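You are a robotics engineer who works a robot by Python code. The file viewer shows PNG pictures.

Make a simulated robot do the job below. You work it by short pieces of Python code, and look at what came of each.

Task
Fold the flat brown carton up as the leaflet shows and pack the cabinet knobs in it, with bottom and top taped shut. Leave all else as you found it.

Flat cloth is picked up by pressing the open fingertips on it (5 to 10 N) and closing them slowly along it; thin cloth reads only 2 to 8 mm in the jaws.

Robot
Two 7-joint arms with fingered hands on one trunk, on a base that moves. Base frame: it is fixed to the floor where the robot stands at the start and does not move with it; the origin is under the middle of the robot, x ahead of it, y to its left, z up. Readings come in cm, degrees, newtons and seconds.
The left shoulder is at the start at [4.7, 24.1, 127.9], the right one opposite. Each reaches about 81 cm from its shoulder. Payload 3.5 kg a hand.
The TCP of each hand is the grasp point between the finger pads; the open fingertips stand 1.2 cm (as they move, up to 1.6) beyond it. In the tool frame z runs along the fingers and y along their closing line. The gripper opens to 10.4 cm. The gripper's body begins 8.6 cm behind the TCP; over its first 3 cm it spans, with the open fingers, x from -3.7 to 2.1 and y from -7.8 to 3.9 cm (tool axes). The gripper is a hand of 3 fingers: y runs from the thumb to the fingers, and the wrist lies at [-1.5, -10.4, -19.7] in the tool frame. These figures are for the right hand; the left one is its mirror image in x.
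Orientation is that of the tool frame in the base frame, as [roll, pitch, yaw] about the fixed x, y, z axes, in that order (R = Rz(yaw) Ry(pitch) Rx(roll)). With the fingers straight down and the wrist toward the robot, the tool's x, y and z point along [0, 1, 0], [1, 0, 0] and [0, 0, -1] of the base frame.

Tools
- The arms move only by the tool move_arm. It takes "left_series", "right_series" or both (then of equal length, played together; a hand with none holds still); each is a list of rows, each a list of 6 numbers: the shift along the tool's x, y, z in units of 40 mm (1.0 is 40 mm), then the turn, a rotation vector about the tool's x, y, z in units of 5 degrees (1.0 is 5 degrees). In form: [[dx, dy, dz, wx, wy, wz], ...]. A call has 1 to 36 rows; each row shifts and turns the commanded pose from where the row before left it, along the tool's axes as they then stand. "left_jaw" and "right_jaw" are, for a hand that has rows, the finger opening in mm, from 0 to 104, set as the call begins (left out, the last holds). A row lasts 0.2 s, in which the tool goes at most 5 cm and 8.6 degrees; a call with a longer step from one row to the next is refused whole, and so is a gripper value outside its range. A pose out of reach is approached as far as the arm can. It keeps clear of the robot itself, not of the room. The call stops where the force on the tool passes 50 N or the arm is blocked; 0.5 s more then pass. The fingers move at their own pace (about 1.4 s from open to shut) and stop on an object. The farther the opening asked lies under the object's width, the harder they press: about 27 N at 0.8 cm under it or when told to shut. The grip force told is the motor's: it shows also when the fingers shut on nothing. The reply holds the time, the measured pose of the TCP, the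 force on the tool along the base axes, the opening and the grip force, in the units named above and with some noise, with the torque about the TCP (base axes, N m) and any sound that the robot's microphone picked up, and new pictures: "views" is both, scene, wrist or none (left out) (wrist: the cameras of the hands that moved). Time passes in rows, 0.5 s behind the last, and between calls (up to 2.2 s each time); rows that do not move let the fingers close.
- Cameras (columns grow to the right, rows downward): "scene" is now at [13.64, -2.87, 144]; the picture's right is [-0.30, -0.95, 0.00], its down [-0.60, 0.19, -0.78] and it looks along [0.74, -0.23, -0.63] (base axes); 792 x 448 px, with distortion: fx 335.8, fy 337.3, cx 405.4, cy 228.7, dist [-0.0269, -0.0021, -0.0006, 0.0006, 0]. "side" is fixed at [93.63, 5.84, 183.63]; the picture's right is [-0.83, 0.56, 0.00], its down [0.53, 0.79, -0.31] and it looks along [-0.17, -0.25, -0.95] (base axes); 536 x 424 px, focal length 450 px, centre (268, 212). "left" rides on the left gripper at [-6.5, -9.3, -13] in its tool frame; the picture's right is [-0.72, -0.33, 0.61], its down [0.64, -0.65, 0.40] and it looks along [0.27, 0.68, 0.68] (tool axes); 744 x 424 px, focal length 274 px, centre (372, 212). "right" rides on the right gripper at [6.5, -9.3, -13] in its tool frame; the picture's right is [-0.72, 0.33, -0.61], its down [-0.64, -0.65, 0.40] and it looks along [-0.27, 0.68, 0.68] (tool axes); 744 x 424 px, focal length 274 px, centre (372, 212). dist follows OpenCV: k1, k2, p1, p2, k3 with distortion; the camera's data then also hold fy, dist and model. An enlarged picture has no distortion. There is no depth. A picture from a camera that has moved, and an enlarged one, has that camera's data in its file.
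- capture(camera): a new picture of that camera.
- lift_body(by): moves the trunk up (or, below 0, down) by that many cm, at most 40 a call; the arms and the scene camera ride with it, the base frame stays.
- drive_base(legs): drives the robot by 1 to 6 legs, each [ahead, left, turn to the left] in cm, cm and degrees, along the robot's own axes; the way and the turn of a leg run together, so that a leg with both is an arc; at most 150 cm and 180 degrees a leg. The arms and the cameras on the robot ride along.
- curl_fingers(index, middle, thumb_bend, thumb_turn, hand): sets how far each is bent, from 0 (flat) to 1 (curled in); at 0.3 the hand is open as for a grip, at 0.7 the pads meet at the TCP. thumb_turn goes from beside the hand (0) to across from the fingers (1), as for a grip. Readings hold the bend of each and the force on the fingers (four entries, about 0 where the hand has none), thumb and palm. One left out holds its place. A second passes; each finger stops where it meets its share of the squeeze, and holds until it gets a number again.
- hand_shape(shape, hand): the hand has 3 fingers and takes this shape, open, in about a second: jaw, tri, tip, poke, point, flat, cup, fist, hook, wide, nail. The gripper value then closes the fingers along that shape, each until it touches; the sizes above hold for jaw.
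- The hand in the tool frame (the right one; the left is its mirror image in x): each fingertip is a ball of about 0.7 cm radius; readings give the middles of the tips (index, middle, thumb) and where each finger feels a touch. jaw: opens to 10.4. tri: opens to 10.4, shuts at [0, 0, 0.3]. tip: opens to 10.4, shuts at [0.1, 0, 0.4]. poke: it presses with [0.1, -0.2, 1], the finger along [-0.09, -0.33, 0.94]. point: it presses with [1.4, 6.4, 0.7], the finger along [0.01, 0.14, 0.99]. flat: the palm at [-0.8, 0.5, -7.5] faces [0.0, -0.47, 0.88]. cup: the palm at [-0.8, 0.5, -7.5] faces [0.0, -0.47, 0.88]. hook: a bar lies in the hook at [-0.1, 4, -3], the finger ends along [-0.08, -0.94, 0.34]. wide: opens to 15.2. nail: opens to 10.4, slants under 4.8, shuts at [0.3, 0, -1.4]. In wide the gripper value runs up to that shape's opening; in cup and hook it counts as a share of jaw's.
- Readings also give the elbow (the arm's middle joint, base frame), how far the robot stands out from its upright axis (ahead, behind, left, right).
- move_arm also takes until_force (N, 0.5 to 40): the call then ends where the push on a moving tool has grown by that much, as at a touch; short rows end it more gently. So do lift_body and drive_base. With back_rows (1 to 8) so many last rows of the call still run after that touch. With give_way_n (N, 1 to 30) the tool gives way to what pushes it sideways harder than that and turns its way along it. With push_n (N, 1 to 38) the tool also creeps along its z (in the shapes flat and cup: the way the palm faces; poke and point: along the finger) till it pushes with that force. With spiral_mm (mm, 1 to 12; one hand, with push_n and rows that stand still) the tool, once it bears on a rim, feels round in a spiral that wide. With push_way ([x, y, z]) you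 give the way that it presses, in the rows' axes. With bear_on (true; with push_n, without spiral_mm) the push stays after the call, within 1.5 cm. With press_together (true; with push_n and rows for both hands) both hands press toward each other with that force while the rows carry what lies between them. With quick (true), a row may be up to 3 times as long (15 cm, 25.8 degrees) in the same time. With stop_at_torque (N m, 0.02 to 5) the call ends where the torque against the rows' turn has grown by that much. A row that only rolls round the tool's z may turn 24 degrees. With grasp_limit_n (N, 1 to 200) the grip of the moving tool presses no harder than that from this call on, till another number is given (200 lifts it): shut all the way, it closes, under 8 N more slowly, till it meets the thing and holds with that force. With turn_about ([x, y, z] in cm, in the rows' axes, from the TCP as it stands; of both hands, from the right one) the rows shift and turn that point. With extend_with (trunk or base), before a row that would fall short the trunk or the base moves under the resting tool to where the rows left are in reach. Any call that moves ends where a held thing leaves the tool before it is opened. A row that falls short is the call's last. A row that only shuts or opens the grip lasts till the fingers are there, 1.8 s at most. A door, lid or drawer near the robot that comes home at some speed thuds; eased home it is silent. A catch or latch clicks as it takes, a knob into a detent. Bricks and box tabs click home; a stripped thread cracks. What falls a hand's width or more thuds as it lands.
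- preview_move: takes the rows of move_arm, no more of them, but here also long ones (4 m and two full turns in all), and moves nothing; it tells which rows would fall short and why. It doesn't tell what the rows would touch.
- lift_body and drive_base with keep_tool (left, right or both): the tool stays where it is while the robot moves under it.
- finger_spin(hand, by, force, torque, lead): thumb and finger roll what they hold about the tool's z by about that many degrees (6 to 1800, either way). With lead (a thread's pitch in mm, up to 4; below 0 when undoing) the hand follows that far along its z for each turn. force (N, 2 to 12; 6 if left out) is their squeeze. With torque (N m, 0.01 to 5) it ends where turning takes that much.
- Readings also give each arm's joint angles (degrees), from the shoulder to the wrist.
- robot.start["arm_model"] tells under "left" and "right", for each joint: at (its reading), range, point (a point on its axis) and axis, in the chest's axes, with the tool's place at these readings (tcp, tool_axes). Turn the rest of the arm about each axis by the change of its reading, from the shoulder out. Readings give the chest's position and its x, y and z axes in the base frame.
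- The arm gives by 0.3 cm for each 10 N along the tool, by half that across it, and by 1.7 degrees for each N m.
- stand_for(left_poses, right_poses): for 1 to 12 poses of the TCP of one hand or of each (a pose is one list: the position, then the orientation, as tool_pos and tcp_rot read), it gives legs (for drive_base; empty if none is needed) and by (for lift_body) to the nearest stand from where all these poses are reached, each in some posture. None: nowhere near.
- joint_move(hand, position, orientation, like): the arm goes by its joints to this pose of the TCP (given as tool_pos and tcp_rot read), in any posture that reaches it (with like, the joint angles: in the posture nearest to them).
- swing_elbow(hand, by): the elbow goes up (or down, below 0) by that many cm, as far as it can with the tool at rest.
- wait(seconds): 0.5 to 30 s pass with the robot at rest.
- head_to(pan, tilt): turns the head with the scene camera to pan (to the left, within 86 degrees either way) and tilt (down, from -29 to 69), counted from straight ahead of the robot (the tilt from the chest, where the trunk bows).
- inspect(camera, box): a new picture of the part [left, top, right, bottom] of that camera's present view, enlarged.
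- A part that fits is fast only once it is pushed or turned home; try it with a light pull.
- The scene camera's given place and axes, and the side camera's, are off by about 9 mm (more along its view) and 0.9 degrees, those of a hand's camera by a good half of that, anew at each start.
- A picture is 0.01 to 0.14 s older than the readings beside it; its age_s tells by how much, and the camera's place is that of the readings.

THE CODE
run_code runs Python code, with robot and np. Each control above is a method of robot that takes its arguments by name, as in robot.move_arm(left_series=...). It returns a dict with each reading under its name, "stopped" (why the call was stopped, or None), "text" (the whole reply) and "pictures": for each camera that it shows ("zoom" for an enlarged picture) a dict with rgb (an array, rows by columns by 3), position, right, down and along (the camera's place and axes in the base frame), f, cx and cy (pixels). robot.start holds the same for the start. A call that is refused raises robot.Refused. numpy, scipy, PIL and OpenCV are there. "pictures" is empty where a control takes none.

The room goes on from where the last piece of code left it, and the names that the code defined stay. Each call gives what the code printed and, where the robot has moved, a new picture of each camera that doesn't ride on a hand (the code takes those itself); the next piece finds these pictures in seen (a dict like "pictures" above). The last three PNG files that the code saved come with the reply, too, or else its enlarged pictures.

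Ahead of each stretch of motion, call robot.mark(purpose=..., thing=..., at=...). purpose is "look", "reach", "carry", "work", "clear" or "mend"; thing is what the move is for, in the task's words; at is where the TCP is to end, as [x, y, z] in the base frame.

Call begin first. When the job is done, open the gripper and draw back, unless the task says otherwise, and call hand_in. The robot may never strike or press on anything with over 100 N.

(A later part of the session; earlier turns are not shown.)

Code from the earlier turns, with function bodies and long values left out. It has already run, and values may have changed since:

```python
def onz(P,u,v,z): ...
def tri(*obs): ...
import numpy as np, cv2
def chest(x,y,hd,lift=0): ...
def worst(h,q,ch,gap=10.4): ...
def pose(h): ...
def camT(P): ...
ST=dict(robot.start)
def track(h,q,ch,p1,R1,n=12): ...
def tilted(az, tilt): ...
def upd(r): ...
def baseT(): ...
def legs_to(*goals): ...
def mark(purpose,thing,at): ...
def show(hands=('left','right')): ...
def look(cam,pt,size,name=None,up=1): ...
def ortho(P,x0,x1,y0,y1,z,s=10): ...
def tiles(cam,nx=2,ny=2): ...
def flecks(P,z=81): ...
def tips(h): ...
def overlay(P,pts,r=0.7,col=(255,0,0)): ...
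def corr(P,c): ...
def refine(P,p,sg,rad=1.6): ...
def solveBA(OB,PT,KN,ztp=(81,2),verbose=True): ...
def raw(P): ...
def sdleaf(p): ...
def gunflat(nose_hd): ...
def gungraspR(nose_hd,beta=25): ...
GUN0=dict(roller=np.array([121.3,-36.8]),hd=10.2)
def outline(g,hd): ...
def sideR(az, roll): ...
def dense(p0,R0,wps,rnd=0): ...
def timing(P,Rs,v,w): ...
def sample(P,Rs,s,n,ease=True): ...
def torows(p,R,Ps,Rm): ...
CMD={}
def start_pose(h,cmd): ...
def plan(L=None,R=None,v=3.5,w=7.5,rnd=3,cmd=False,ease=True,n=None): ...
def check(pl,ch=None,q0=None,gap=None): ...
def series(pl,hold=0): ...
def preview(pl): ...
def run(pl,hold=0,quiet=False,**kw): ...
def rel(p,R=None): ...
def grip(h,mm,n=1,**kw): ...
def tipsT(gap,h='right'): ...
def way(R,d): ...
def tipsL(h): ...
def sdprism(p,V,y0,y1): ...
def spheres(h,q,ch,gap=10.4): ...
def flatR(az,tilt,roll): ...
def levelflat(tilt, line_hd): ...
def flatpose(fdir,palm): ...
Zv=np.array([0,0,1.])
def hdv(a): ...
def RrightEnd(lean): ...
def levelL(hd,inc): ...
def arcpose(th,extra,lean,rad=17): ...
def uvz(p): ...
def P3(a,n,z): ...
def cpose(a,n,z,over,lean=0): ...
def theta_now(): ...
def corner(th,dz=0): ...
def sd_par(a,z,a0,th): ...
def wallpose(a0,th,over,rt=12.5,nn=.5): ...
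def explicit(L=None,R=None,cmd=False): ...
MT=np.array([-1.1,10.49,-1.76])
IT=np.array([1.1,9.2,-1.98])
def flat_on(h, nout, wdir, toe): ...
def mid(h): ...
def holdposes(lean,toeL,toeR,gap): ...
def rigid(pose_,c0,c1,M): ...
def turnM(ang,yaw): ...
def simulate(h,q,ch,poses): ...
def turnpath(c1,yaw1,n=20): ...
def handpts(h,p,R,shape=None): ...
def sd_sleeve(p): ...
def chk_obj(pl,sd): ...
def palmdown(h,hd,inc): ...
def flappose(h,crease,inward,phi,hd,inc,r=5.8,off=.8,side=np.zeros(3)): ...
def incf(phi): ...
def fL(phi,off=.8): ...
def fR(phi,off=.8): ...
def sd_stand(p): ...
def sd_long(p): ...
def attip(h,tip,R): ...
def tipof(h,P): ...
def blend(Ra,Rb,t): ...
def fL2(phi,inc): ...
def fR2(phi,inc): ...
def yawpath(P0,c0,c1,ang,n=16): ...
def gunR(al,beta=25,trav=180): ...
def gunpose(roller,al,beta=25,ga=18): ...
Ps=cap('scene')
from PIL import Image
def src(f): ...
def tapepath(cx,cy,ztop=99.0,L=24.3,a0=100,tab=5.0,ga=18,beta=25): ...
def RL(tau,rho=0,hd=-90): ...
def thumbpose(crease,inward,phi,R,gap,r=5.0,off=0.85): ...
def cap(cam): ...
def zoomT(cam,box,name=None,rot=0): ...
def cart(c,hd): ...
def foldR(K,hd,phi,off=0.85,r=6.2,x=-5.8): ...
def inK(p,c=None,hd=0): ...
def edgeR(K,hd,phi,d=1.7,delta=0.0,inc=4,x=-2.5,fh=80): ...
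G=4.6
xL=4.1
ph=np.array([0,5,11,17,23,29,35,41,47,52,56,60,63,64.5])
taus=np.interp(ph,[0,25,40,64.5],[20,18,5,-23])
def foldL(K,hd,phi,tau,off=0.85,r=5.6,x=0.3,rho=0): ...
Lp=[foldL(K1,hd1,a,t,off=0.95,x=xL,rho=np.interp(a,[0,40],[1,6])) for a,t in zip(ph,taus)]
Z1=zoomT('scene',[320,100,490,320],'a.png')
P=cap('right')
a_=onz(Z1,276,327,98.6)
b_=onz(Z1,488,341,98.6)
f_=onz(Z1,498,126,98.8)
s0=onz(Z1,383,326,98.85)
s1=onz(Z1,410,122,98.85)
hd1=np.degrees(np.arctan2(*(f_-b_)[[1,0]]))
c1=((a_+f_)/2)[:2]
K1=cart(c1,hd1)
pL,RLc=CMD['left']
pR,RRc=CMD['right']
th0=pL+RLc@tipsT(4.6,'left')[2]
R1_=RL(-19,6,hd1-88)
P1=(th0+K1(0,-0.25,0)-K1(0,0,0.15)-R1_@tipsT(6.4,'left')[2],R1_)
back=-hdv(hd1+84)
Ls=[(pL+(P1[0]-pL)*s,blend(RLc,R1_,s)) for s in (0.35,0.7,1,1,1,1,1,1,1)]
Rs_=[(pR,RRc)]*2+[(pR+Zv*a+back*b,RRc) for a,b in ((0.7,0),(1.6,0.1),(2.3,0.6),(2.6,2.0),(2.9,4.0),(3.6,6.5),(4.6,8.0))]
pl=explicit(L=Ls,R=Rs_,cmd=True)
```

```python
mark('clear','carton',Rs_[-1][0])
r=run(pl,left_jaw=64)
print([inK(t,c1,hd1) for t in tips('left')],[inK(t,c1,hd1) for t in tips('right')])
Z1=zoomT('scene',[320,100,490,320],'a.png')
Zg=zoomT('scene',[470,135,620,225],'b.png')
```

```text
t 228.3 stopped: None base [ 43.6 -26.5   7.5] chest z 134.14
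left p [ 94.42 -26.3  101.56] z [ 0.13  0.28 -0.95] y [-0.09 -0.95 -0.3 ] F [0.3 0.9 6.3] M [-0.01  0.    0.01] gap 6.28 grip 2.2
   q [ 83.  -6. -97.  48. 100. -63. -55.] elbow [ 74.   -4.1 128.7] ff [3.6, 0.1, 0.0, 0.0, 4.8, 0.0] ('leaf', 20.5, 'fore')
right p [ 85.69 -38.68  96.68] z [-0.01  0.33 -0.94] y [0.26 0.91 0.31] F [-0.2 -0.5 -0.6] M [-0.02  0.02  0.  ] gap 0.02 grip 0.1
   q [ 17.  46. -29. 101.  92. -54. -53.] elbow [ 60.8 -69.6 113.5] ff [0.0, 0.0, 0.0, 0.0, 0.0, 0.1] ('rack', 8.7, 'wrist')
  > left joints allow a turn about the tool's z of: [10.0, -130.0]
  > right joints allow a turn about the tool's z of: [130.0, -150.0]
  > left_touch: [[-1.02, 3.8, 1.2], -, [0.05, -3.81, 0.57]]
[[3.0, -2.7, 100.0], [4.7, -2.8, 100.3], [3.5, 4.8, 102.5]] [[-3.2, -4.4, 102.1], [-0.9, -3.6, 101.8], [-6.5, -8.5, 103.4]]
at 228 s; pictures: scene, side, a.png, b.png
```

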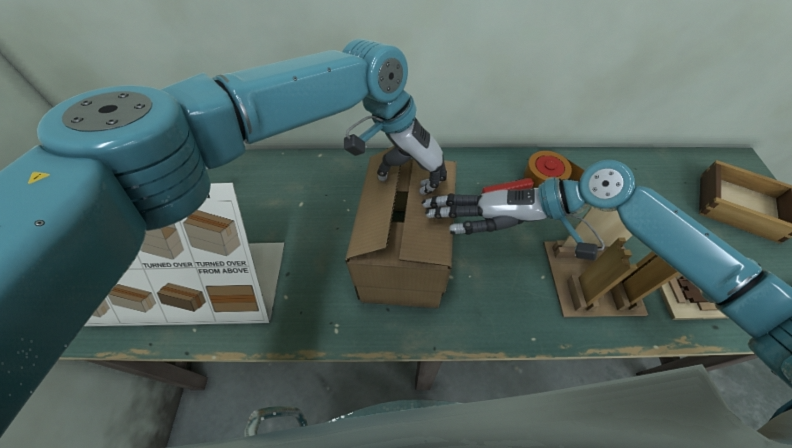

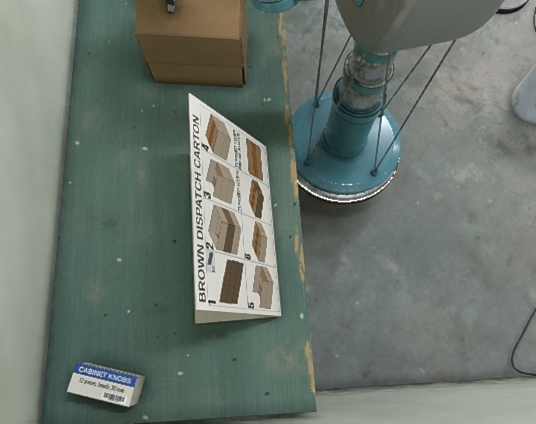

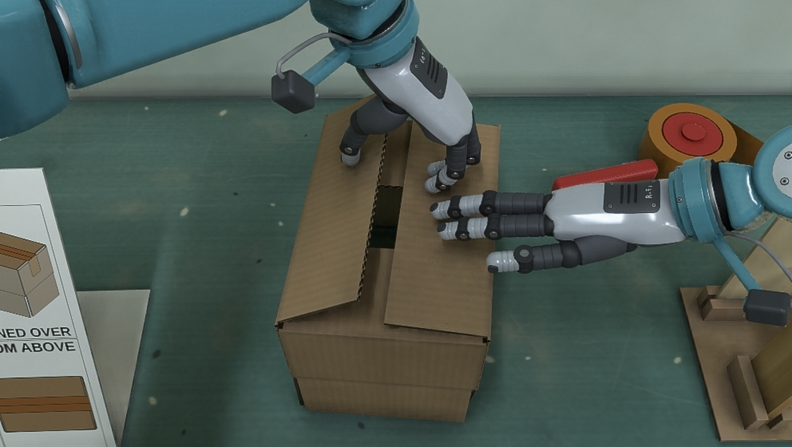

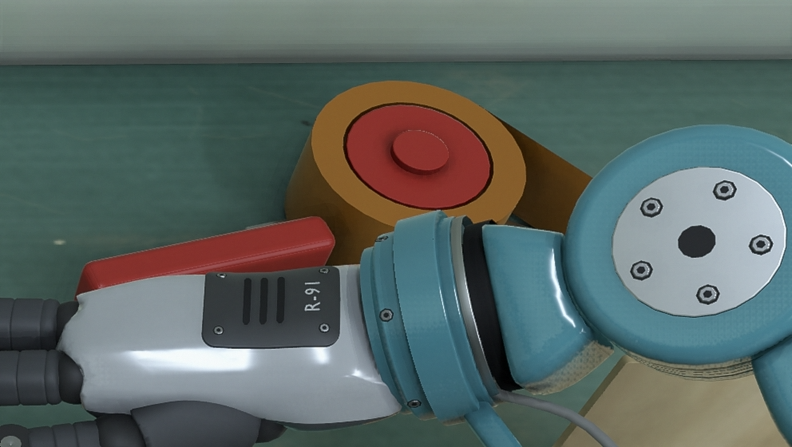

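```python
print(GUN0)
o=outline(GUN0,10.2) if False else None
import dis
print([ (i.opname,i.argval) for i in dis.get_instructions(outline) if i.opname in ('LOAD_CONST',)])
im=Image.fromarray(Ps['rgb']).crop((470,140,620,215)).resize((900,450),Image.LANCZOS); im.save('a.png')
P=cap('right'); Image.fromarray(P['rgb']).save('b.png')
```

```text
{'roller': array([121.3, -36.8]), 'hd': 10.2}
[('LOAD_CONST', 19.5), ('LOAD_CONST', 3.37), ('LOAD_CONST', None), ('LOAD_CONST', 2), ('LOAD_CONST', 10.2), ('LOAD_CONST', 5.95), ('LOAD_CONST', None), ('LOAD_CONST', 2), ('LOAD_CONST', 29), ('LOAD_CONST', 3.37), ('LOAD_CONST', None), ('LOAD_CONST', 2), ('LOAD_CONST', ('nose', 'hub', 'end'))]
at 228 s; pictures: a.png, b.png
```

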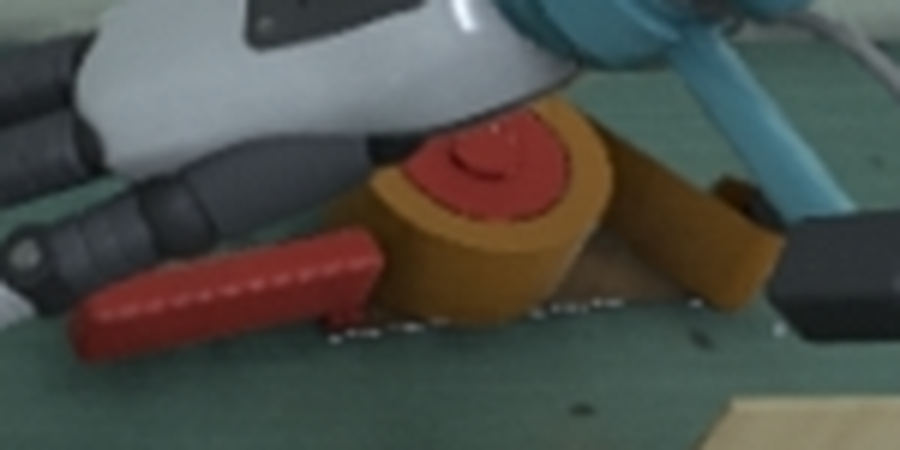

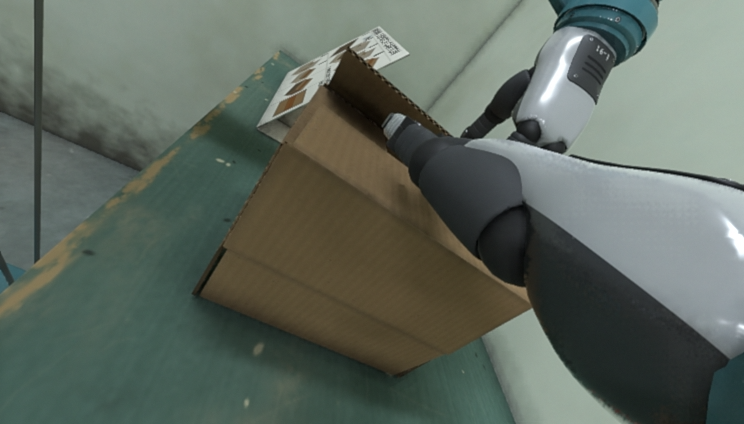

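```python
hub=onz(Zg,418,156,85.8); print(hub)
he=onz(Ps,470+86/6-0.4,140+312/6-0.4,84.4); hn=onz(Ps,470+370/6-0.4,140+243/6-0.4,84.4); print(he,hn,np.linalg.norm(he-hn))
hn2=onz(Zg,326,231,84.4); print(hn2)
ghd=np.degrees(np.arctan2(*(hn-he)[[1,0]])); print(ghd)
a_,b_,_z=gunflat(ghd) if len(gunflat(ghd))==3 else (*gunflat(ghd),None)
print(a_,b_)
print('roller from hub',hub-10.2*a_-5.95*b_,'from handle',hn-16.4*a_-3.37*b_)
gp=hn+1.4*a_; gp[2]=82.75
Rg=gungraspR(ghd,25)
bx,by,bh=baseT()
for lift in (6,3,0):
    ch=chest(bx,by,bh,lift)
    q,e=track('right',np.array(ST['right_joint angles']),ch,gp-10*Rg[:,2]+[0,0,6],Rg,n=20)[:2]
    q2,e2=track('right',q,ch,gp,Rg)[:2]
    print(lift,np.round(q),e,np.round(q2),e2,worst('right',q2,ch,4.5))
```

```text
[112.81 -63.02  85.8 ]
[105.81 -45.52  84.4 ] [109.38 -57.86  84.4 ] 12.842697964395484
[109.06 -57.96  84.4 ]
-73.88265550966439
[-0.28  0.96 -0.  ] [0.96 0.28 0.  ]
roller from hub [109.92 -74.47  85.8 ] from handle [110.69 -74.55  84.4 ]
6 [ 41.  31. -35.  81.  12. -68.  11.] 0.00028482391356186333 [ 42.  22. -37.  42.   7. -34.  10.] 0.0015698848595030403 ('rack', 4.5, 'wrist')
3 [ 44.  33. -35.  84.  15. -72.  11.] 0.00025136878963994634 [ 41.  26. -38.  53.   9. -42.  11.] 0.0004945246215085665 ('rack', 4.0, 'fore')
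0 [ 47.  35. -36.  87.  17. -76.  11.] 0.00023424003723423662 [ 41.  30. -39.  61.  12. -48.  11.] 0.0002537208044626841 ('rack', 2.8, 'fore')
at 228 s; pictures: none, as the robot has not moved
```

```python
hn=(hn+hn2)/2
gp=hn+1.9*a_; gp[2]=82.7
pre=(gp-9*Rg[:,2]+np.array([0,0,2.5]),Rg)
pR,RRc=CMD['right']; pL,RLc=CMD['left']
pr=plan(R=[(pR+np.array([0.5,-7,4.0]),blend(RRc,Rg,0.12)),(np.array([98,-51,101.]),blend(RRc,Rg,0.65)),pre],cmd=True,v=3.5,w=7.5,rnd=3)
Rs_=list(zip(pr['right'][2],pr['right'][3])); n=len(Rs_)
G=5.3
Rf=RL(0,12,hd1-90)
def holdL(K,hd,G,x=3.3,yc=0.55,z=98.55,rho=12,tau=0):
    R=RL(tau,rho,hd-90); T=tipsT(G,'left'); m=(T[0]+T[2])/2
    return (K(x,yc,z)-R@m,R)
Hf=holdL(K1,hd1,G)
print([inK(Hf[0]+Hf[1]@t,c1,hd1) for t in tipsT(G,'left')])
Ls=[(pL+(Hf[0]-pL)*s,blend(RLc,Hf[1],s)) for s in np.minimum(1,np.arange(1,n+1)/7)]
pl=explicit(L=Ls,R=Rs_,cmd=True); check(pl,gap=5.3)
for b in Rs_: print(np.round(b[0],1),'R mid',np.round(b[0]+b[1]@MT,1),inK(b[0]+b[1]@MT,c1,hd1),'cam',np.round(b[0]+b[1]@np.array([6.5,-9.3,-13]),1))
```

```text
[[3.0, -2.8, 98.4], [4.7, -2.8, 98.7], [3.6, 3.9, 98.7]]
left 12 rows; ik err 0.0 worst ('leaf', 13.6, 'fore', 6) q [ 74.   7. -90.  59. 103. -50. -67.] elbow [ 72.4   2.2 124.5]
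right 12 rows; ik err 0.01 worst ('rack', 9.0, 'wrist', 0) q [ 40.  28. -38.  71.  10. -59.  12.] elbow [ 70.1 -60.  113.7]
[ 85.6 -40.3  97.6] R mid [ 89.6 -31.7 102.4] [-0.6, -5.4, 102.4] cam [ 76.7 -51.2 107.5]
[ 85.8 -43.3  99.3] R mid [ 90.3 -34.7 103.9] [0.4, -8.3, 103.9] cam [ 76.2 -53.3 109.5]
[ 86.8 -45.9 100.6] R mid [ 91.9 -37.5 104.8] [2.3, -10.9, 104.8] cam [ 76.4 -54.7 111.1]
[ 88.9 -47.1 100.8] R mid [ 94.8 -39.  104.6] [5.4, -12.0, 104.6] cam [ 77.5 -54.  111.7]
[ 91.2 -48.1 100.9] R mid [ 97.9 -40.5 104.3] [8.7, -13.1, 104.3] cam [ 79.  -53.  111.9]
[ 93.6 -49.1 100.9] R mid [101.  -42.  103.9] [11.9, -14.3, 103.9] cam [ 80.7 -51.9 112. ]
[ 95.9 -50.1 101. ] R mid [104.  -43.7 103.7] [15.1, -15.5, 103.7] cam [ 82.6 -50.8 112. ]
[ 98.3 -50.9 100.4] R mid [107.  -45.3 102.9] [18.3, -16.7, 102.9] cam [ 84.9 -49.5 111.2]
[101.  -51.4  98.6] R mid [110.3 -46.6 100.9] [21.7, -17.7, 100.9] cam [ 87.7 -47.9 109.1]
[103.6 -51.8  96.5] R mid [113.3 -47.8  98.7] [24.9, -18.5, 98.7] cam [ 90.7 -46.3 106.5]
[106.3 -52.2  94.4] R mid [116.3 -49.1  96.5] [28.0, -19.4, 96.5] cam [ 93.9 -44.8 103.8]
[107.6 -52.4  93.4] R mid [117.8 -49.8  95.4] [29.5, -19.9, 95.4] cam [ 95.5 -44.1 102.4]
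at 228 s; pictures: none, as the robot has not moved
```

```python
Hf=holdL(K1,hd1,G,z=98.75)
Ls=[(pL+(Hf[0]-pL)*s,blend(RLc,Hf[1],s)) for s in np.minimum(1,np.arange(1,n+1)/7)]
pl=explicit(L=Ls,R=Rs_,cmd=True)
mark('reach','tape gun',pre[0])
r=run(pl,left_jaw=53)
print([inK(t,c1,hd1) for t in tips('left')])
upd(robot.hand_shape(shape='jaw',hand='right')); show()
Z1=zoomT('scene',[320,100,490,320],'a.png')
Pg=cap('right'); Image.fromarray(Pg['rgb']).save('b.png')
```

```text
t 231.8 stopped: None base [ 43.6 -26.5   7.5] chest z 134.29
left p [ 94.05 -27.09 100.07] z [ 0.21 -0.05 -0.98] y [-0.13 -0.99  0.03] F [-0.8  1.2 11. ] M [ 0.05  0.03 -0.04] gap 4.86 grip 0.6
   q [ 74.   7. -88.  61. 103. -50. -67.] elbow [ 72.5   2.2 124.6] ff [5.4, 0.1, 0.1, 0.0, 5.7, 0.0] ('leaf', 14.1, 'fore')
right p [107.57 -52.37  93.32] z [ 0.12 -0.42 -0.9 ] y [ 0.96  0.28 -0.01] F [ 0.3  0.7 -0.6] M [ 0.04  0.01 -0.02] gap 0.02 grip 0.1
   q [ 40.  28. -38.  70.  10. -59.  12.] elbow [ 70.2 -59.7 114.1] ff [0.1, 0.1, 0.0, 0.0, 0.0, 0.0] ('rack', 10.8, 'fore')
  > left joints allow a turn about the tool's z of: [30.0, -20.0]
  > right joints allow a turn about the tool's z of: [70.0, -60.0]
  > left_touch: [[-0.93, 3.15, 1.27], -, [-0.22, -3.4, 1.12]]
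[[2.7, -3.2, 99.6], [4.3, -3.5, 100.0], [3.4, 2.8, 99.8]]
t 232.7 stopped: None base [ 43.6 -26.5   7.5] chest z 134.29
left p [ 94.05 -27.08 100.07] z [ 0.2  -0.05 -0.98] y [-0.13 -0.99  0.03] F [ 0.2  0.  11.6] M [ 0.02  0.04 -0.02] gap 4.86 grip 0.6
   q [ 74.   7. -88.  61. 103. -50. -67.] elbow [ 72.5   2.2 124.6] ff [5.7, 0.1, 0.0, 0.1, 5.8, 0.0] ('leaf', 14.1, 'fore')
right p [107.54 -52.35  93.29] z [ 0.12 -0.42 -0.9 ] y [ 0.96  0.28 -0.01] F [ 0.1 -0.2  0.5] M [ 0.04  0.03 -0.02] gap 10.0 grip 0.1
   q [ 40.  28. -38.  70.  10. -59.  12.] elbow [ 70.2 -59.7 114.1] ff [0.1, 0.0, 0.0, 0.1, 0.0, 0.0] ('rack', 10.8, 'fore')
  > left_touch: [[-0.95, 3.07, 1.22], -, [-0.23, -3.36, 1.13]]
at 233 s; pictures: scene, side, a.png, b.png
```

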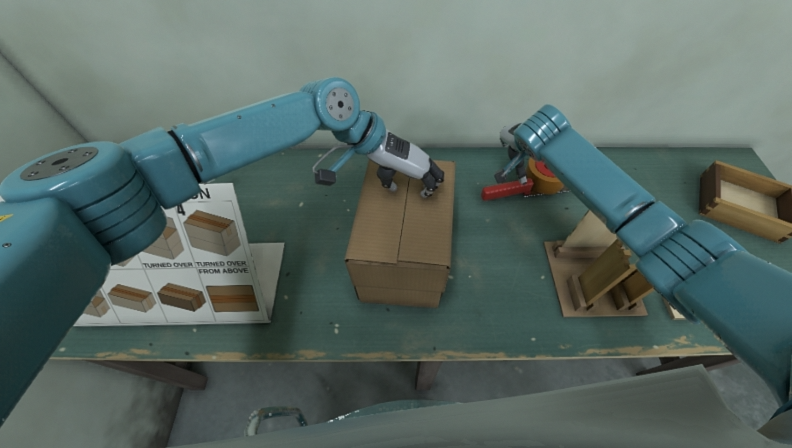

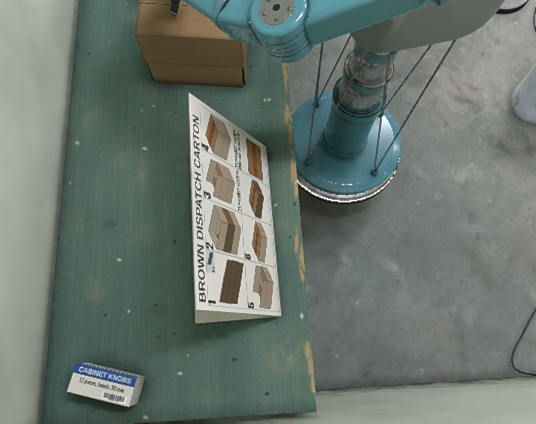

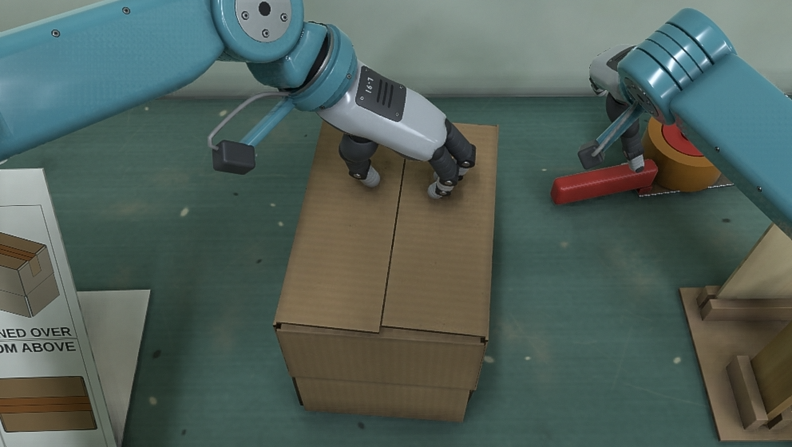

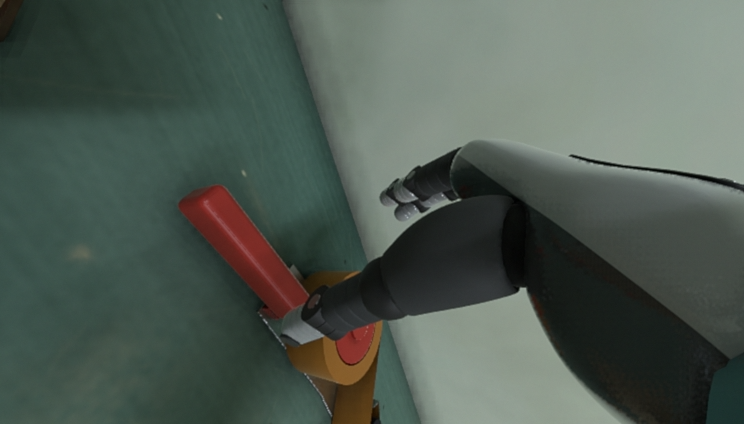

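```python
Zh=zoomT('right',[150,170,400,424],'a.png')
def gunpts(org,a,b):
    zg=np.cross(a,b); f=lambda A,B,Z: org+A*a+B*b+Z*zg
    return f
org=hn-16.4*a_-3.37*b_; org[2]=83.2
f=gunpts(org,a_,b_)
pts=[f(A,B,Z) for A in (16.4,29) for B in (2.37,4.37) for Z in (-1.2,1.8)]+[f(10.2,5.95,-2.6),f(0,0,-2.5),f(0,0,2.5)]
im=overlay(Zh,np.array(pts),r=0.12,col=(0,255,255)); im.save('a.png') if hasattr(im,'save') else Image.fromarray(im).save('a.png')
Zs2=zoomT('scene',[470,135,620,225]); im=overlay(Zs2,np.array(pts),r=0.15,col=(0,255,255)); im.save('b.png') if hasattr(im,'save') else Image.fromarray(im).save('b.png')
```

```text
at 233 s; pictures: a.png, b.png
```

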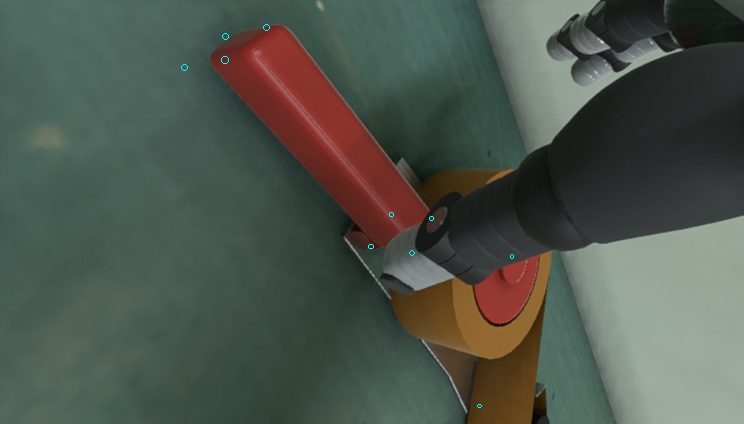

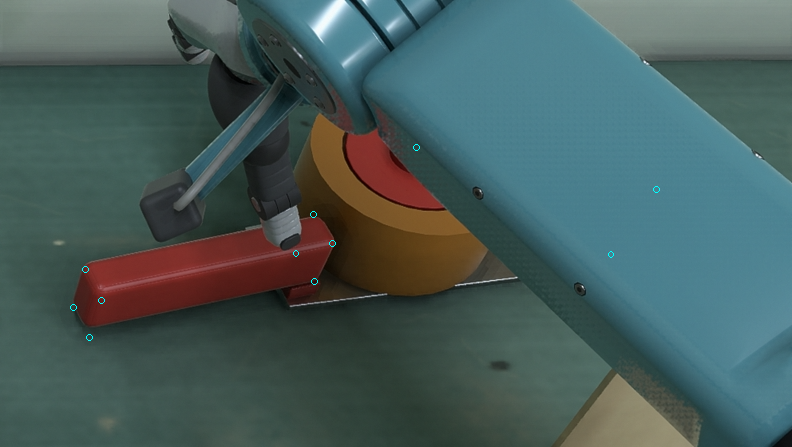

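```python
for n,u1,u2 in [('topnear',(256,50),(101,288)),('topfar',(280,27),(90,263)),('botnear',(213,57),(90,325)),('platenear',(345,237),(290,306)),('platefar',(402,158),(248,227))]:
    p_,e_=tri((Zh,*u1),(Zs2,*u2)); d_=p_-org; print(n,np.round(p_,2),e_,'a,b',round(d_@a_,2),round(d_@b_,2))
# plate lower edge line at table level
for P_,uv in ((Zh,(345,237)),(Zh,(389,298)),(Zh,(421,340)),(Zh,(449,372)),(Zh,(467,413)),(Zs2,(290,306)),(Zs2,(387,294)),(Zs2,(455,286)),(Zs2,(516,278))):
    p_=onz(P_,*uv,80.3); d_=p_-org; print(np.round(p_,2),round(d_@a_,2),round(d_@b_,2))
```

```text
topnear [106.29 -46.33  83.56] [0.11, 0.11] a,b 28.33 3.77
topfar [106.97 -45.71  84.65] [0.06, 0.06] a,b 28.74 4.6
botnear [105.99 -46.24  80.95] [0.13, 0.13] a,b 28.51 3.51
platenear [107.98 -57.42  79.89] [0.13, 0.13] a,b 17.21 2.32
platefar [114.1  -56.54  79.09] [0.08, 0.08] a,b 16.36 8.44
[107.85 -57.31  80.3 ] 17.36 2.23
[108.49 -62.36  80.3 ] 12.33 1.44
[109.1  -66.51  80.3 ] 8.17 0.87
[109.85 -70.39  80.3 ] 4.24 0.51
[109.73 -74.26  80.3 ] 0.55 -0.68
[107.54 -57.11  80.3 ] 17.63 1.98
[108.29 -62.34  80.3 ] 12.4 1.25
[108.8  -66.04  80.3 ] 8.71 0.71
[109.3  -69.39  80.3 ] 5.35 0.27
at 233 s; pictures: none, as the robot has not moved
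```

```python
e0=[onz(Zs2,*uv,84.3) for uv in ((92,262),(322,217),(101,288),(333,240))]; print(np.round(e0,2))
e1_=[onz(Zh,*uv,84.3) for uv in ((283,27),(425,208),(256,50),(405,222))]; print(np.round(e1_,2))
hds=[np.degrees(np.arctan2(*(e[j+1]-e[j])[[1,0]])) for e in (e0,e1_) for j in (0,2)]; print(hds)
ghd=float(np.mean(hds)); a_,b_=gunflat(ghd)[:2]
hn=(e0[1]+e0[3])/2; print(hn)
# lateral place from both cameras
lat=np.mean([(p_-hn)@b_ for p_ in e0+e1_]); print(lat)
gp=hn+1.9*a_+lat*b_; gp[2]=83.0
Rg=gungraspR(ghd,25); print(gp,ghd)
pl=plan(R=[(gp-4*Rg[:,2]+[0,0,0.7],Rg),(gp,Rg)],cmd=True,v=2.2)
check(pl,gap=4.8)
mark('reach','tape gun',gp)
r=run(pl,right_jaw=48)
print(np.round(tips('right'),2))
Zh=zoomT('right',[200,130,470,400],'a.png')
```

```text
[[107.27 -45.96  84.3 ]
 [110.12 -58.07  84.3 ]
 [105.6  -46.18  84.3 ]
 [108.58 -58.29  84.3 ]]
[[107.36 -45.75  84.3 ]
 [110.15 -56.95  84.3 ]
 [105.97 -46.17  84.3 ]
 [108.71 -56.64  84.3 ]]
[np.float64(-76.74913966708942), np.float64(-76.17235422787608), np.float64(-76.01426592546629), np.float64(-75.31440769662706)]
[109.35 -58.18  84.3 ]
0.2096816292929412
[109.1  -56.29  83.  ] -76.06254187926473
right 7 rows; ik err 0.01 worst ('table', 4.4, 'fing', 6) q [ 46.  18. -39.  31.   6. -31.  12.] elbow [ 72.6 -54.4 114.5]
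t 234.5 stopped: None base [ 43.6 -26.5   7.5] chest z 134.3
right p [109.09 -56.29  83.05] z [ 0.1  -0.42 -0.9 ] y [ 0.97  0.24 -0.01] F [-1.1  0.1 -0.3] M [-0.02  0.01  0.01] gap 4.79 grip 0.1
   q [ 47.  17. -39.  29.   5. -31.  12.] elbow [ 72.8 -53.8 114.8] ff [0.1, 0.0, 0.0, 0.1, 0.0, 0.1] ('table', 4.3, 'fing')
  > right joints allow a turn about the tool's z of: [20.0, -10.0]
  > left_touch: [[-0.86, 3.1, 1.2], -, [-0.22, -3.35, 1.05]]
[[112.   -55.16  82.34]
 [112.38 -56.7   83.09]
 [105.98 -57.2   82.79]]
at 235 s; pictures: scene, side, a.png
```

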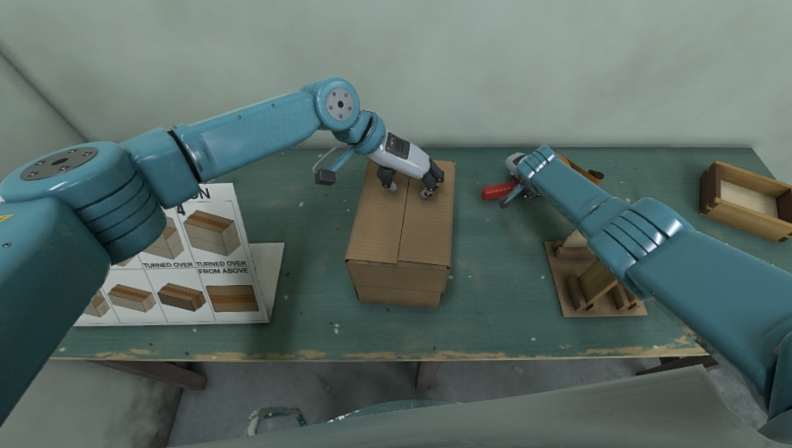

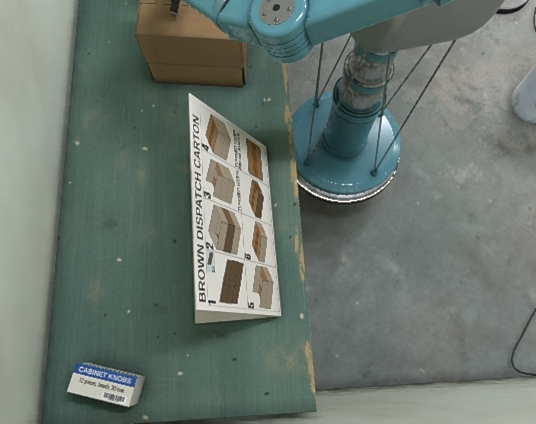

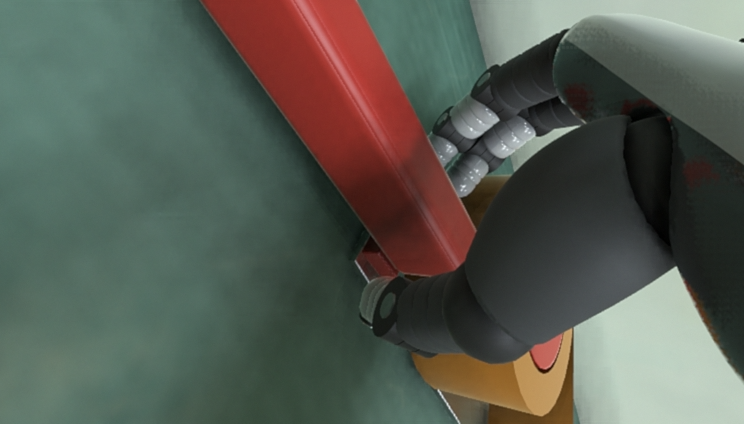

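```python
mark('reach','tape gun',gp)
grip('right',0,n=2,grasp_limit_n=200); show(['right']); print(np.round(tips('right'),2))
def setGH(beta=25,ga=18.3,gb=3.37,gz=0.2):
    t=np.radians(beta)
    a=np.array([np.cos(t),0,-np.sin(t)]); b=np.array([0,1.,0]); zg=np.cross(a,b)
    return (-(ga*a+gb*b+gz*zg),np.stack([a,b,zg],1))
GH=setGH()
print(np.round(Rg@GH[1],2),a_,b_)
def toolfor(org,M,GH_=None):
    o,Mt=GH_ or GH; R=M@Mt.T; return (np.array(org,float)-R@o,R)
def gunof(P,GH_=None):
    o,Mt=GH_ or GH; return P[0]+P[1]@o,P[1]@Mt
def gunM(al,hd):
    t=-hdv(hd); a=np.cos(np.radians(al))*t+np.sin(np.radians(al))*Zv; b=-np.sin(np.radians(al))*t+np.cos(np.radians(al))*Zv
    return np.stack([a,b,np.cross(a,b)],1)
def tapeP(K,hd,x,z,al,y=0): return toolfor(K(x,y,z),gunM(al,hd))
def liftP(psi,xy,bhd,clear=0.0,zmin=None):
    b=hdv(bhd); a0=hdv(bhd+90); a=np.cos(np.radians(psi))*a0+np.sin(np.radians(psi))*Zv; M=np.stack([a,b,np.cross(a,b)],1)
    p,R=toolfor(np.zeros(3),M); piv=M@np.array([-1.3,0,3.15])
    z=80.05+clear-piv[2]+p[2]
    return (np.array([xy[0],xy[1],z]),R)
bh0=ghd+90
print(liftP(0,gp[:2],bh0)[0],gp)
WP=[liftP(*w) for w in [(8,(108.7,-55.6),bh0,0.0),(20,(108,-53.8),bh0-1,0.1),(35,(107.3,-50.5),bh0-3,0.3),(50,(107.2,-46.5),bh0-6,1.0),(65,(107.6,-42),bh0-10,3.0),(80,(108.8,-36.5),bh0-16,8)]]
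S0_=tapeP(K1,hd1,12.05+1.17+1.6,93.3,97)
WP.append(S0_)
pl=plan(R=WP,cmd=True,v=2.4,w=5.5,rnd=1.5); check(pl,gap=2)
for P_ in list(zip(pl['right'][2],pl['right'][3]))[::2]+[S0_]:
    o,M=gunof(P_); print(np.round(P_[0],1),'roller',inK(o,c1,hd1),'piv z',round((o+M@np.array([-1.3,0,3.15]))[2],2),'hub',np.round(o+M@np.array([10.2,5.95,0]),1),'end',inK(o+M@np.array([29,3.37,0]),c1,hd1),'cam',np.round(P_[0]+P_[1]@np.array([6.5,-9.3,-13]),1))
preview(pl)
```

```text
t 236.6 stopped: None base [ 43.6 -26.5   7.5] chest z 134.29
right p [109.04 -56.26  83.01] z [ 0.1  -0.42 -0.9 ] y [ 0.97  0.24 -0.01] F [0.7 0.8 0.8] M [ 0.01 -0.02  0.05] gap 1.52 grip 26.8
   q [ 46.  17. -39.  30.   5. -31.  12.] elbow [ 72.9 -53.7 114.6] ff [16.5, 10.1, 0.1, 0.0, 26.2, 0.1] ('table', 4.2, 'fing')
  > right joints allow a turn about the tool's z of: [20.0, -10.0]
  > left_touch: [[-0.85, 3.08, 1.18], -, [-0.27, -3.39, 1.11]]
  > right_touch: [[0.42, 1.02, 0.37], [-0.98, 1.0, 0.48], [0.03, -1.18, 0.31]]
[[110.29 -55.75  82.45]
 [110.62 -56.87  83.11]
 [107.53 -56.79  82.81]]
[[-0.24  0.97  0.  ]
 [ 0.97  0.24 -0.  ]
 [ 0.   -0.   -1.  ]] [-0.24  0.97 -0.  ] [0.97 0.24 0.  ]
[109.1  -56.29  83.  ] [109.1  -56.29  83.  ]
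right 20 rows; ik err 0.01 worst ('rack', 5.1, 'wrist', 0) q [ 45.  11. -13.  66.  55. -50.  41.] elbow [ 72.6 -52.1 114.1]
[109.  -56.1  83.9] roller [24.9, -45.5, 83.2] piv z 80.04 hub [113.4 -63.3  83.7] end [17.7, -17.2, 84.6] cam [ 97.3 -47.7  93.5]
[108.4 -54.7  87.6] roller [23.9, -43.8, 83.4] piv z 80.05 hub [112.7 -61.8  85.8] end [17.2, -16.3, 90.3] cam [ 97.2 -48.2  99. ]
[107.8 -52.8  91. ] roller [22.4, -41.0, 83.5] piv z 80.13 hub [111.9 -59.5  87.8] end [16.8, -15.0, 95.6] cam [ 97.3 -48.3 103.9]
[107.3 -50.3  94.1] roller [20.6, -37.1, 83.7] piv z 80.34 hub [111.1 -56.5  89.6] end [16.6, -13.5, 100.5] cam [ 97.4 -48.1 108.1]
[107.2 -47.5  97. ] roller [19.0, -32.2, 83.9] piv z 80.77 hub [110.7 -52.8  91.3] end [16.8, -11.9, 104.8] cam [ 97.8 -47.6 111.4]
[107.4 -44.4  99.8] roller [17.6, -26.5, 84.6] piv z 81.81 hub [110.5 -48.7  93.2] end [17.3, -10.3, 108.9] cam [ 98.2 -46.8 114.3]
[107.8 -41.2 102.9] roller [16.5, -20.3, 86.1] piv z 83.71 hub [110.5 -44.4  95.5] end [17.9, -8.7, 112.9] cam [ 98.7 -45.6 116.9]
[108.5 -37.9 106.4] roller [16.1, -14.2, 88.6] piv z 86.62 hub [111.1 -40.1  98.6] end [18.6, -6.9, 116.8] cam [ 99.1 -43.9 119.6]
[109.5 -34.1 108.9] roller [15.6, -7.9, 90.9] piv z 89.19 hub [111.7 -35.4 100.8] end [19.8, -4.2, 119.5] cam [100.2 -41.1 121.6]
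[110.8 -29.8 110.6] roller [15.0, -1.6, 92.8] piv z 91.41 hub [112.5 -30.4 102.3] end [21.3, -0.8, 121.3] cam [101.9 -37.6 123.1]
[111.2 -28.7 111.1] roller [14.8, 0.0, 93.3] piv z 92.01 hub [112.7 -29.1 102.7] end [21.7, 0.0, 121.7] cam [102.3 -36.7 123.5]
every row is in reach
right fingertips at the last pose, as now bent (base frame): [[83.0, -81.2, 110.6], [82.5, -81.6, 109.4], [80.4, -79.6, 110.7]]
at 237 s; pictures: scene, side
```

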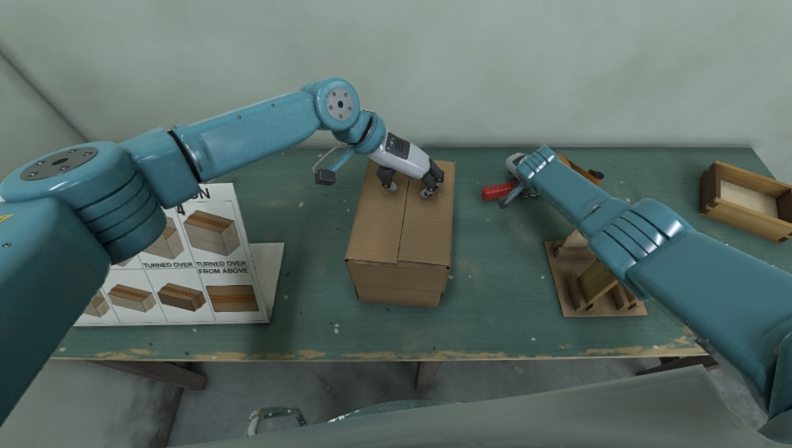

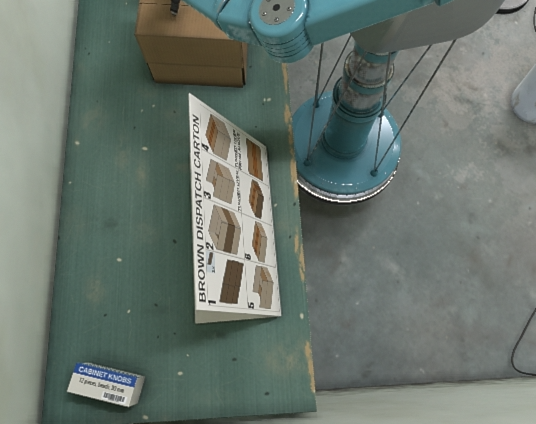

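```python
WP=[liftP(*w) for w in [(8,(108.7,-55.6),bh0,0.0),(20,(108,-53.8),bh0-1,0.1),(35,(107.3,-50.5),bh0-3,0.3),(50,(107.2,-46.5),bh0-6,1.0),(65,(107.6,-42.5),bh0-10,2.6),(82,(108.8,-39.5),bh0-17,5.0)]]
pl=plan(R=WP,cmd=True,v=2.4,w=5.5,rnd=1.5); check(pl,gap=2)
o,M=gunof(WP[-1]); print('roller',inK(o,c1,hd1))
mark('carry','tape gun',WP[-1][0])
r=run(pl,hold=0); print(np.round(tips('right'),2))
Zh=zoomT('right',[200,130,560,424],'a.png')
Zs2=zoomT('scene',[420,90,580,230],'b.png')
Pl=cap('left'); Image.fromarray(Pl['rgb']).save('c.png')
```

```text
right 17 rows; ik err 0.01 worst ('rack', 5.1, 'wrist', 0) q [ 37.  22.  -9.  66.  69. -52.  16.] elbow [ 69.6 -58.1 112.6]
roller [16.2, -13.8, 86.8]
t 240.4 stopped: None base [ 43.6 -26.5   7.5] chest z 134.32
right p [108.93 -39.19 104.58] z [ 0.04  0.83 -0.56] y [ 1.   -0.05 -0.01] F [-0.3 -0.2 -3.6] M [0.02 0.04 0.  ] gap 1.48 grip 27.3
   q [ 38.  21.  -9.  66.  68. -52.  17.] elbow [ 69.8 -57.7 112.5] ff [16.9, 9.6, 0.1, 0.1, 26.1, 0.0] ('rack', 10.5, 'fore')
  > right joints allow a turn about the tool's z of: [90.0, -40.0]
  > left_touch: [[-0.9, 3.12, 1.2], -, [-0.18, -3.39, 1.09]]
  > right_touch: [[0.64, 1.05, 0.33], [-0.95, 0.99, 0.35], [-0.04, -1.2, 0.3]]
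[[110.36 -38.69 104.76]
 [110.31 -39.56 103.45]
 [107.29 -38.93 104.55]]
at 240 s; pictures: scene, side, a.png, b.png, c.png
```

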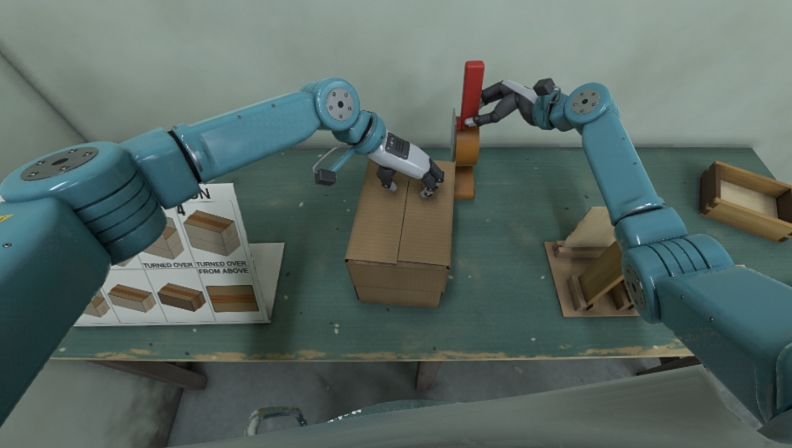

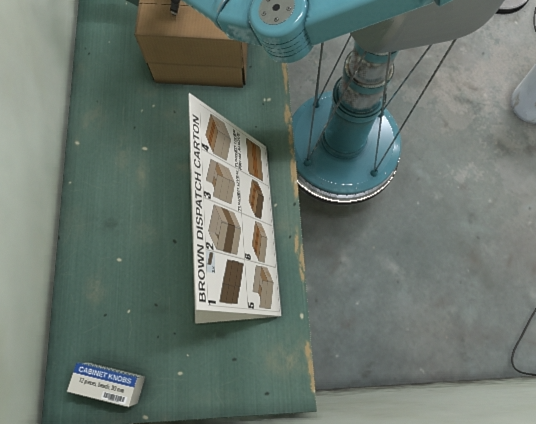

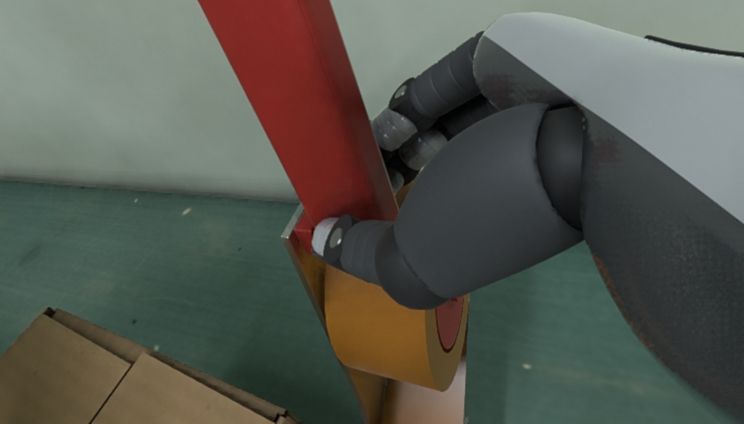

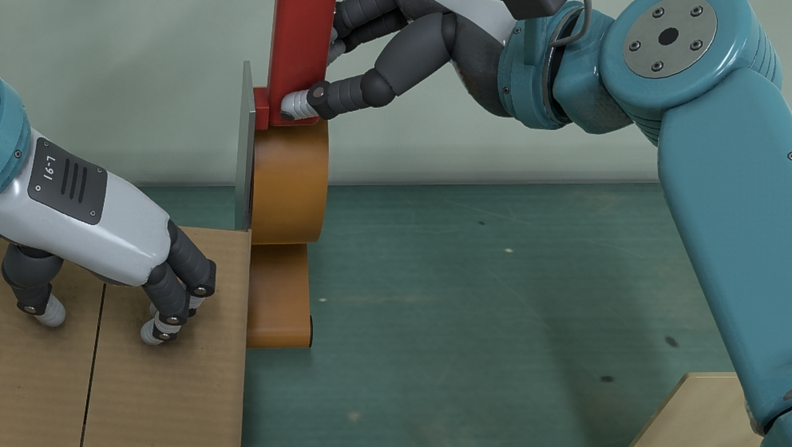

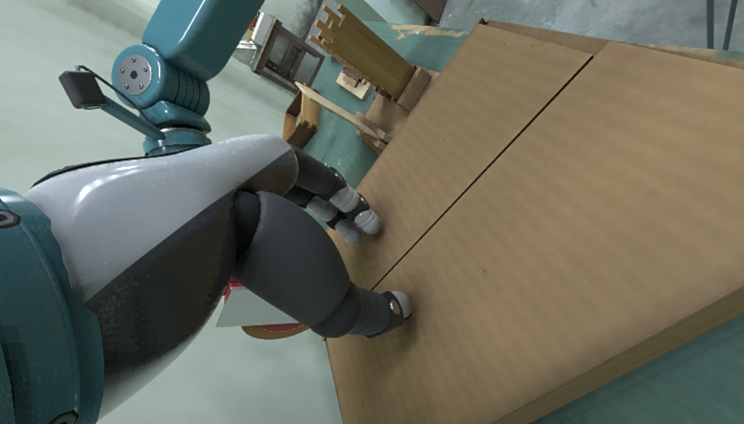

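```python
mark('carry','tape gun',pose('right')[0]+[0,0,6])
pL_before=pose('left')[0].copy(); dcmd=CMD['left'][0]-pL_before
upd(robot.lift_body(by=6,keep_tool='left')); show()
print(dcmd,pose('left')[0]-pL_before)
CMD['right']=pose('right')
Zs2=zoomT('scene',[420,70,580,230],'a.png')
Zh=zoomT('right',[200,130,560,424],'b.png')
o,M=gunof(pose('right'))
f=lambda A,B,Z: o+M@np.array([A,B,Z])
pts=[f(A,B,Z) for A in (16.4,29) for B in (2.37,4.37) for Z in (-1.2,1.8)]+[f(10.2,5.95,-2.6),f(0,0,-2.5),f(0,0,2.5),f(17.3,2.3,3.0),f(16.9,8.4,3.0)]
overlay(Zs2,np.array(pts),r=0.15,col=(0,255,255)).save('a.png'); overlay(Zh,np.array(pts),r=0.08,col=(0,255,255)).save('b.png')
Pl=cap('left'); overlay(Pl,np.array(pts),r=0.2,col=(0,255,255)).save('c.png')
```

```text
t 242.1 stopped: None base [ 43.6 -26.5   7.5] chest z 140.1
left p [ 93.92 -27.12  99.99] z [ 0.2  -0.05 -0.98] y [-0.14 -0.99  0.02] F [-0.6  1.5 10.4] M [ 0.04  0.03 -0.03] gap 4.87 grip 0.7
   q [ 66.   1. -86.  47. 104. -50. -79.] elbow [ 70.8  -0.8 127.5] ff [5.8, 0.1, 0.0, 0.0, 4.6, 0.0] ('leaf', 15.7, 'fore')
right p [108.82 -39.08 110.45] z [ 0.04  0.83 -0.56] y [ 1.   -0.05 -0.  ] F [ 0.9 -0.1 -3.9] M [-0.    0.08 -0.02] gap 1.47 grip 27.3
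   q [ 38.  19.  -6.  63.  66. -53.  15.] elbow [ 69.8 -57.1 118.4] ff [15.9, 9.5, 0.0, 0.1, 25.1, 0.1] ('wallB', 12.7, 'fing')
  > left_touch: [[-0.92, 3.0, 1.12], -, [-0.3, -3.44, 1.11]]
  > right_touch: [[0.44, 1.03, 0.27], [-1.22, 0.9, 0.44], [-0.03, -1.23, 0.32]]
[ 0.4   0.78 -0.89] [-0.14 -0.02 -0.07]
at 242 s; pictures: scene, side, a.png, b.png, c.png
```

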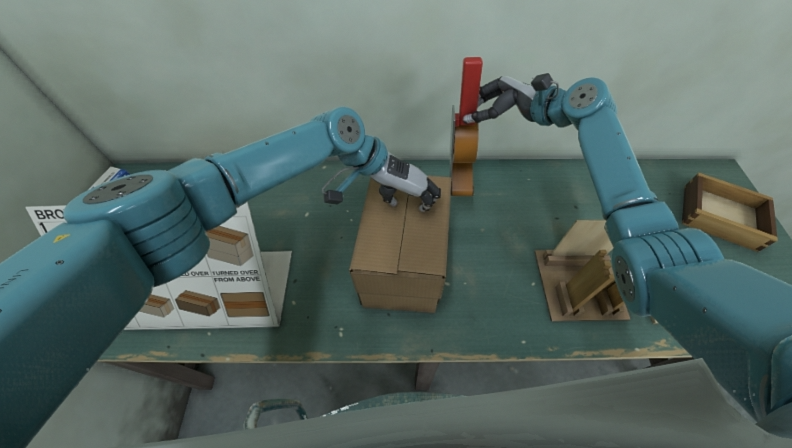

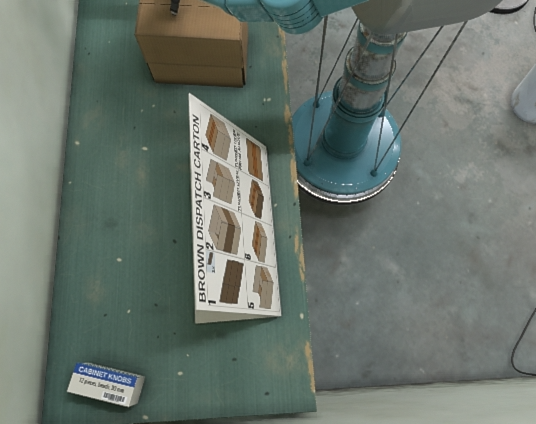

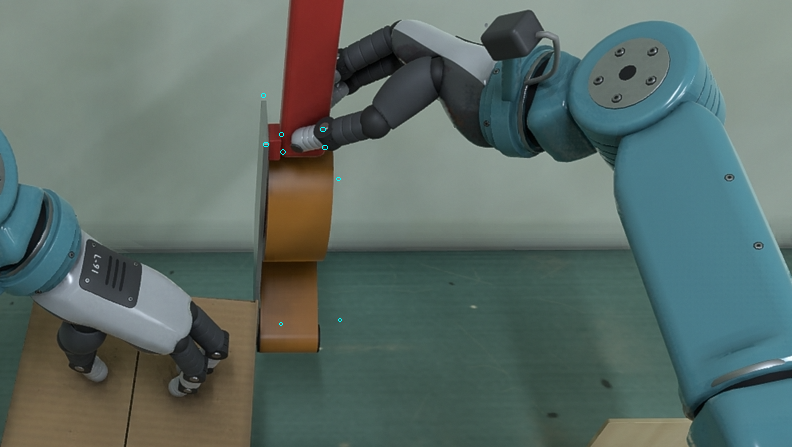

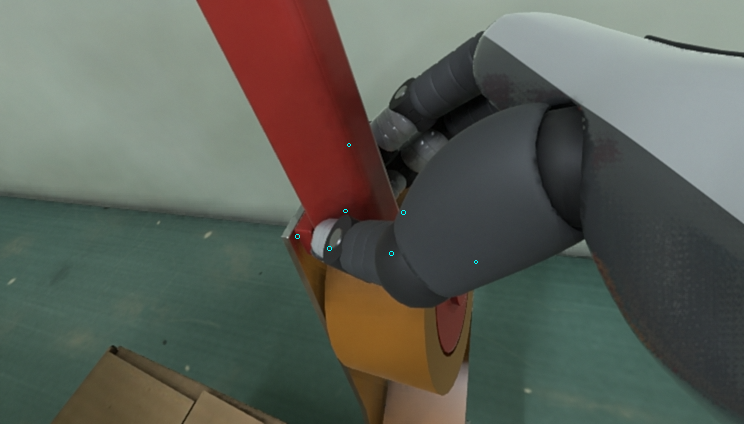

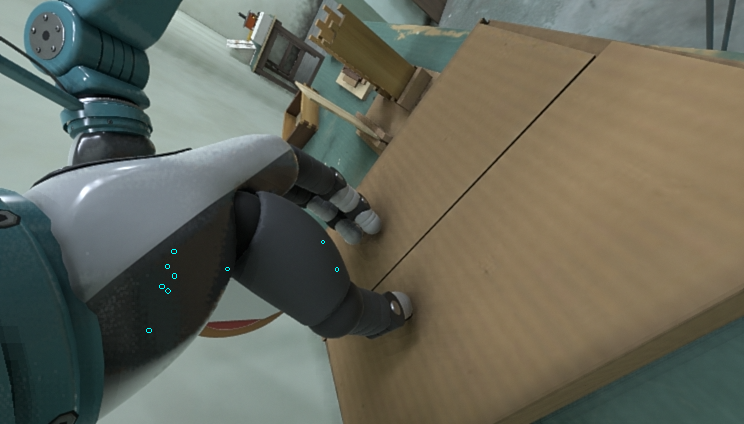

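```python
Za=zoomT('scene',[430,45,510,130],'a.png')
Zb=zoomT('scene',[430,125,510,205],'b.png')
Pr=cap('right'); Image.fromarray(Pr['rgb']).save('c.png')
org0=gp-18.3*a_-3.37*b_; org0[2]=83.2
for n,p_ in (('platenear',np.array([107.7,-57.25,80.3])),('hub',hub),('he',(e0[0]+e0[2])/2)):
    d_=p_-org0; print(n,round(d_@a_,2),round(d_@b_,2))
```

```text
platenear 17.7 1.78
hub 10.87 5.35
he 28.86 3.25
at 242 s; pictures: a.png, b.png, c.png
```

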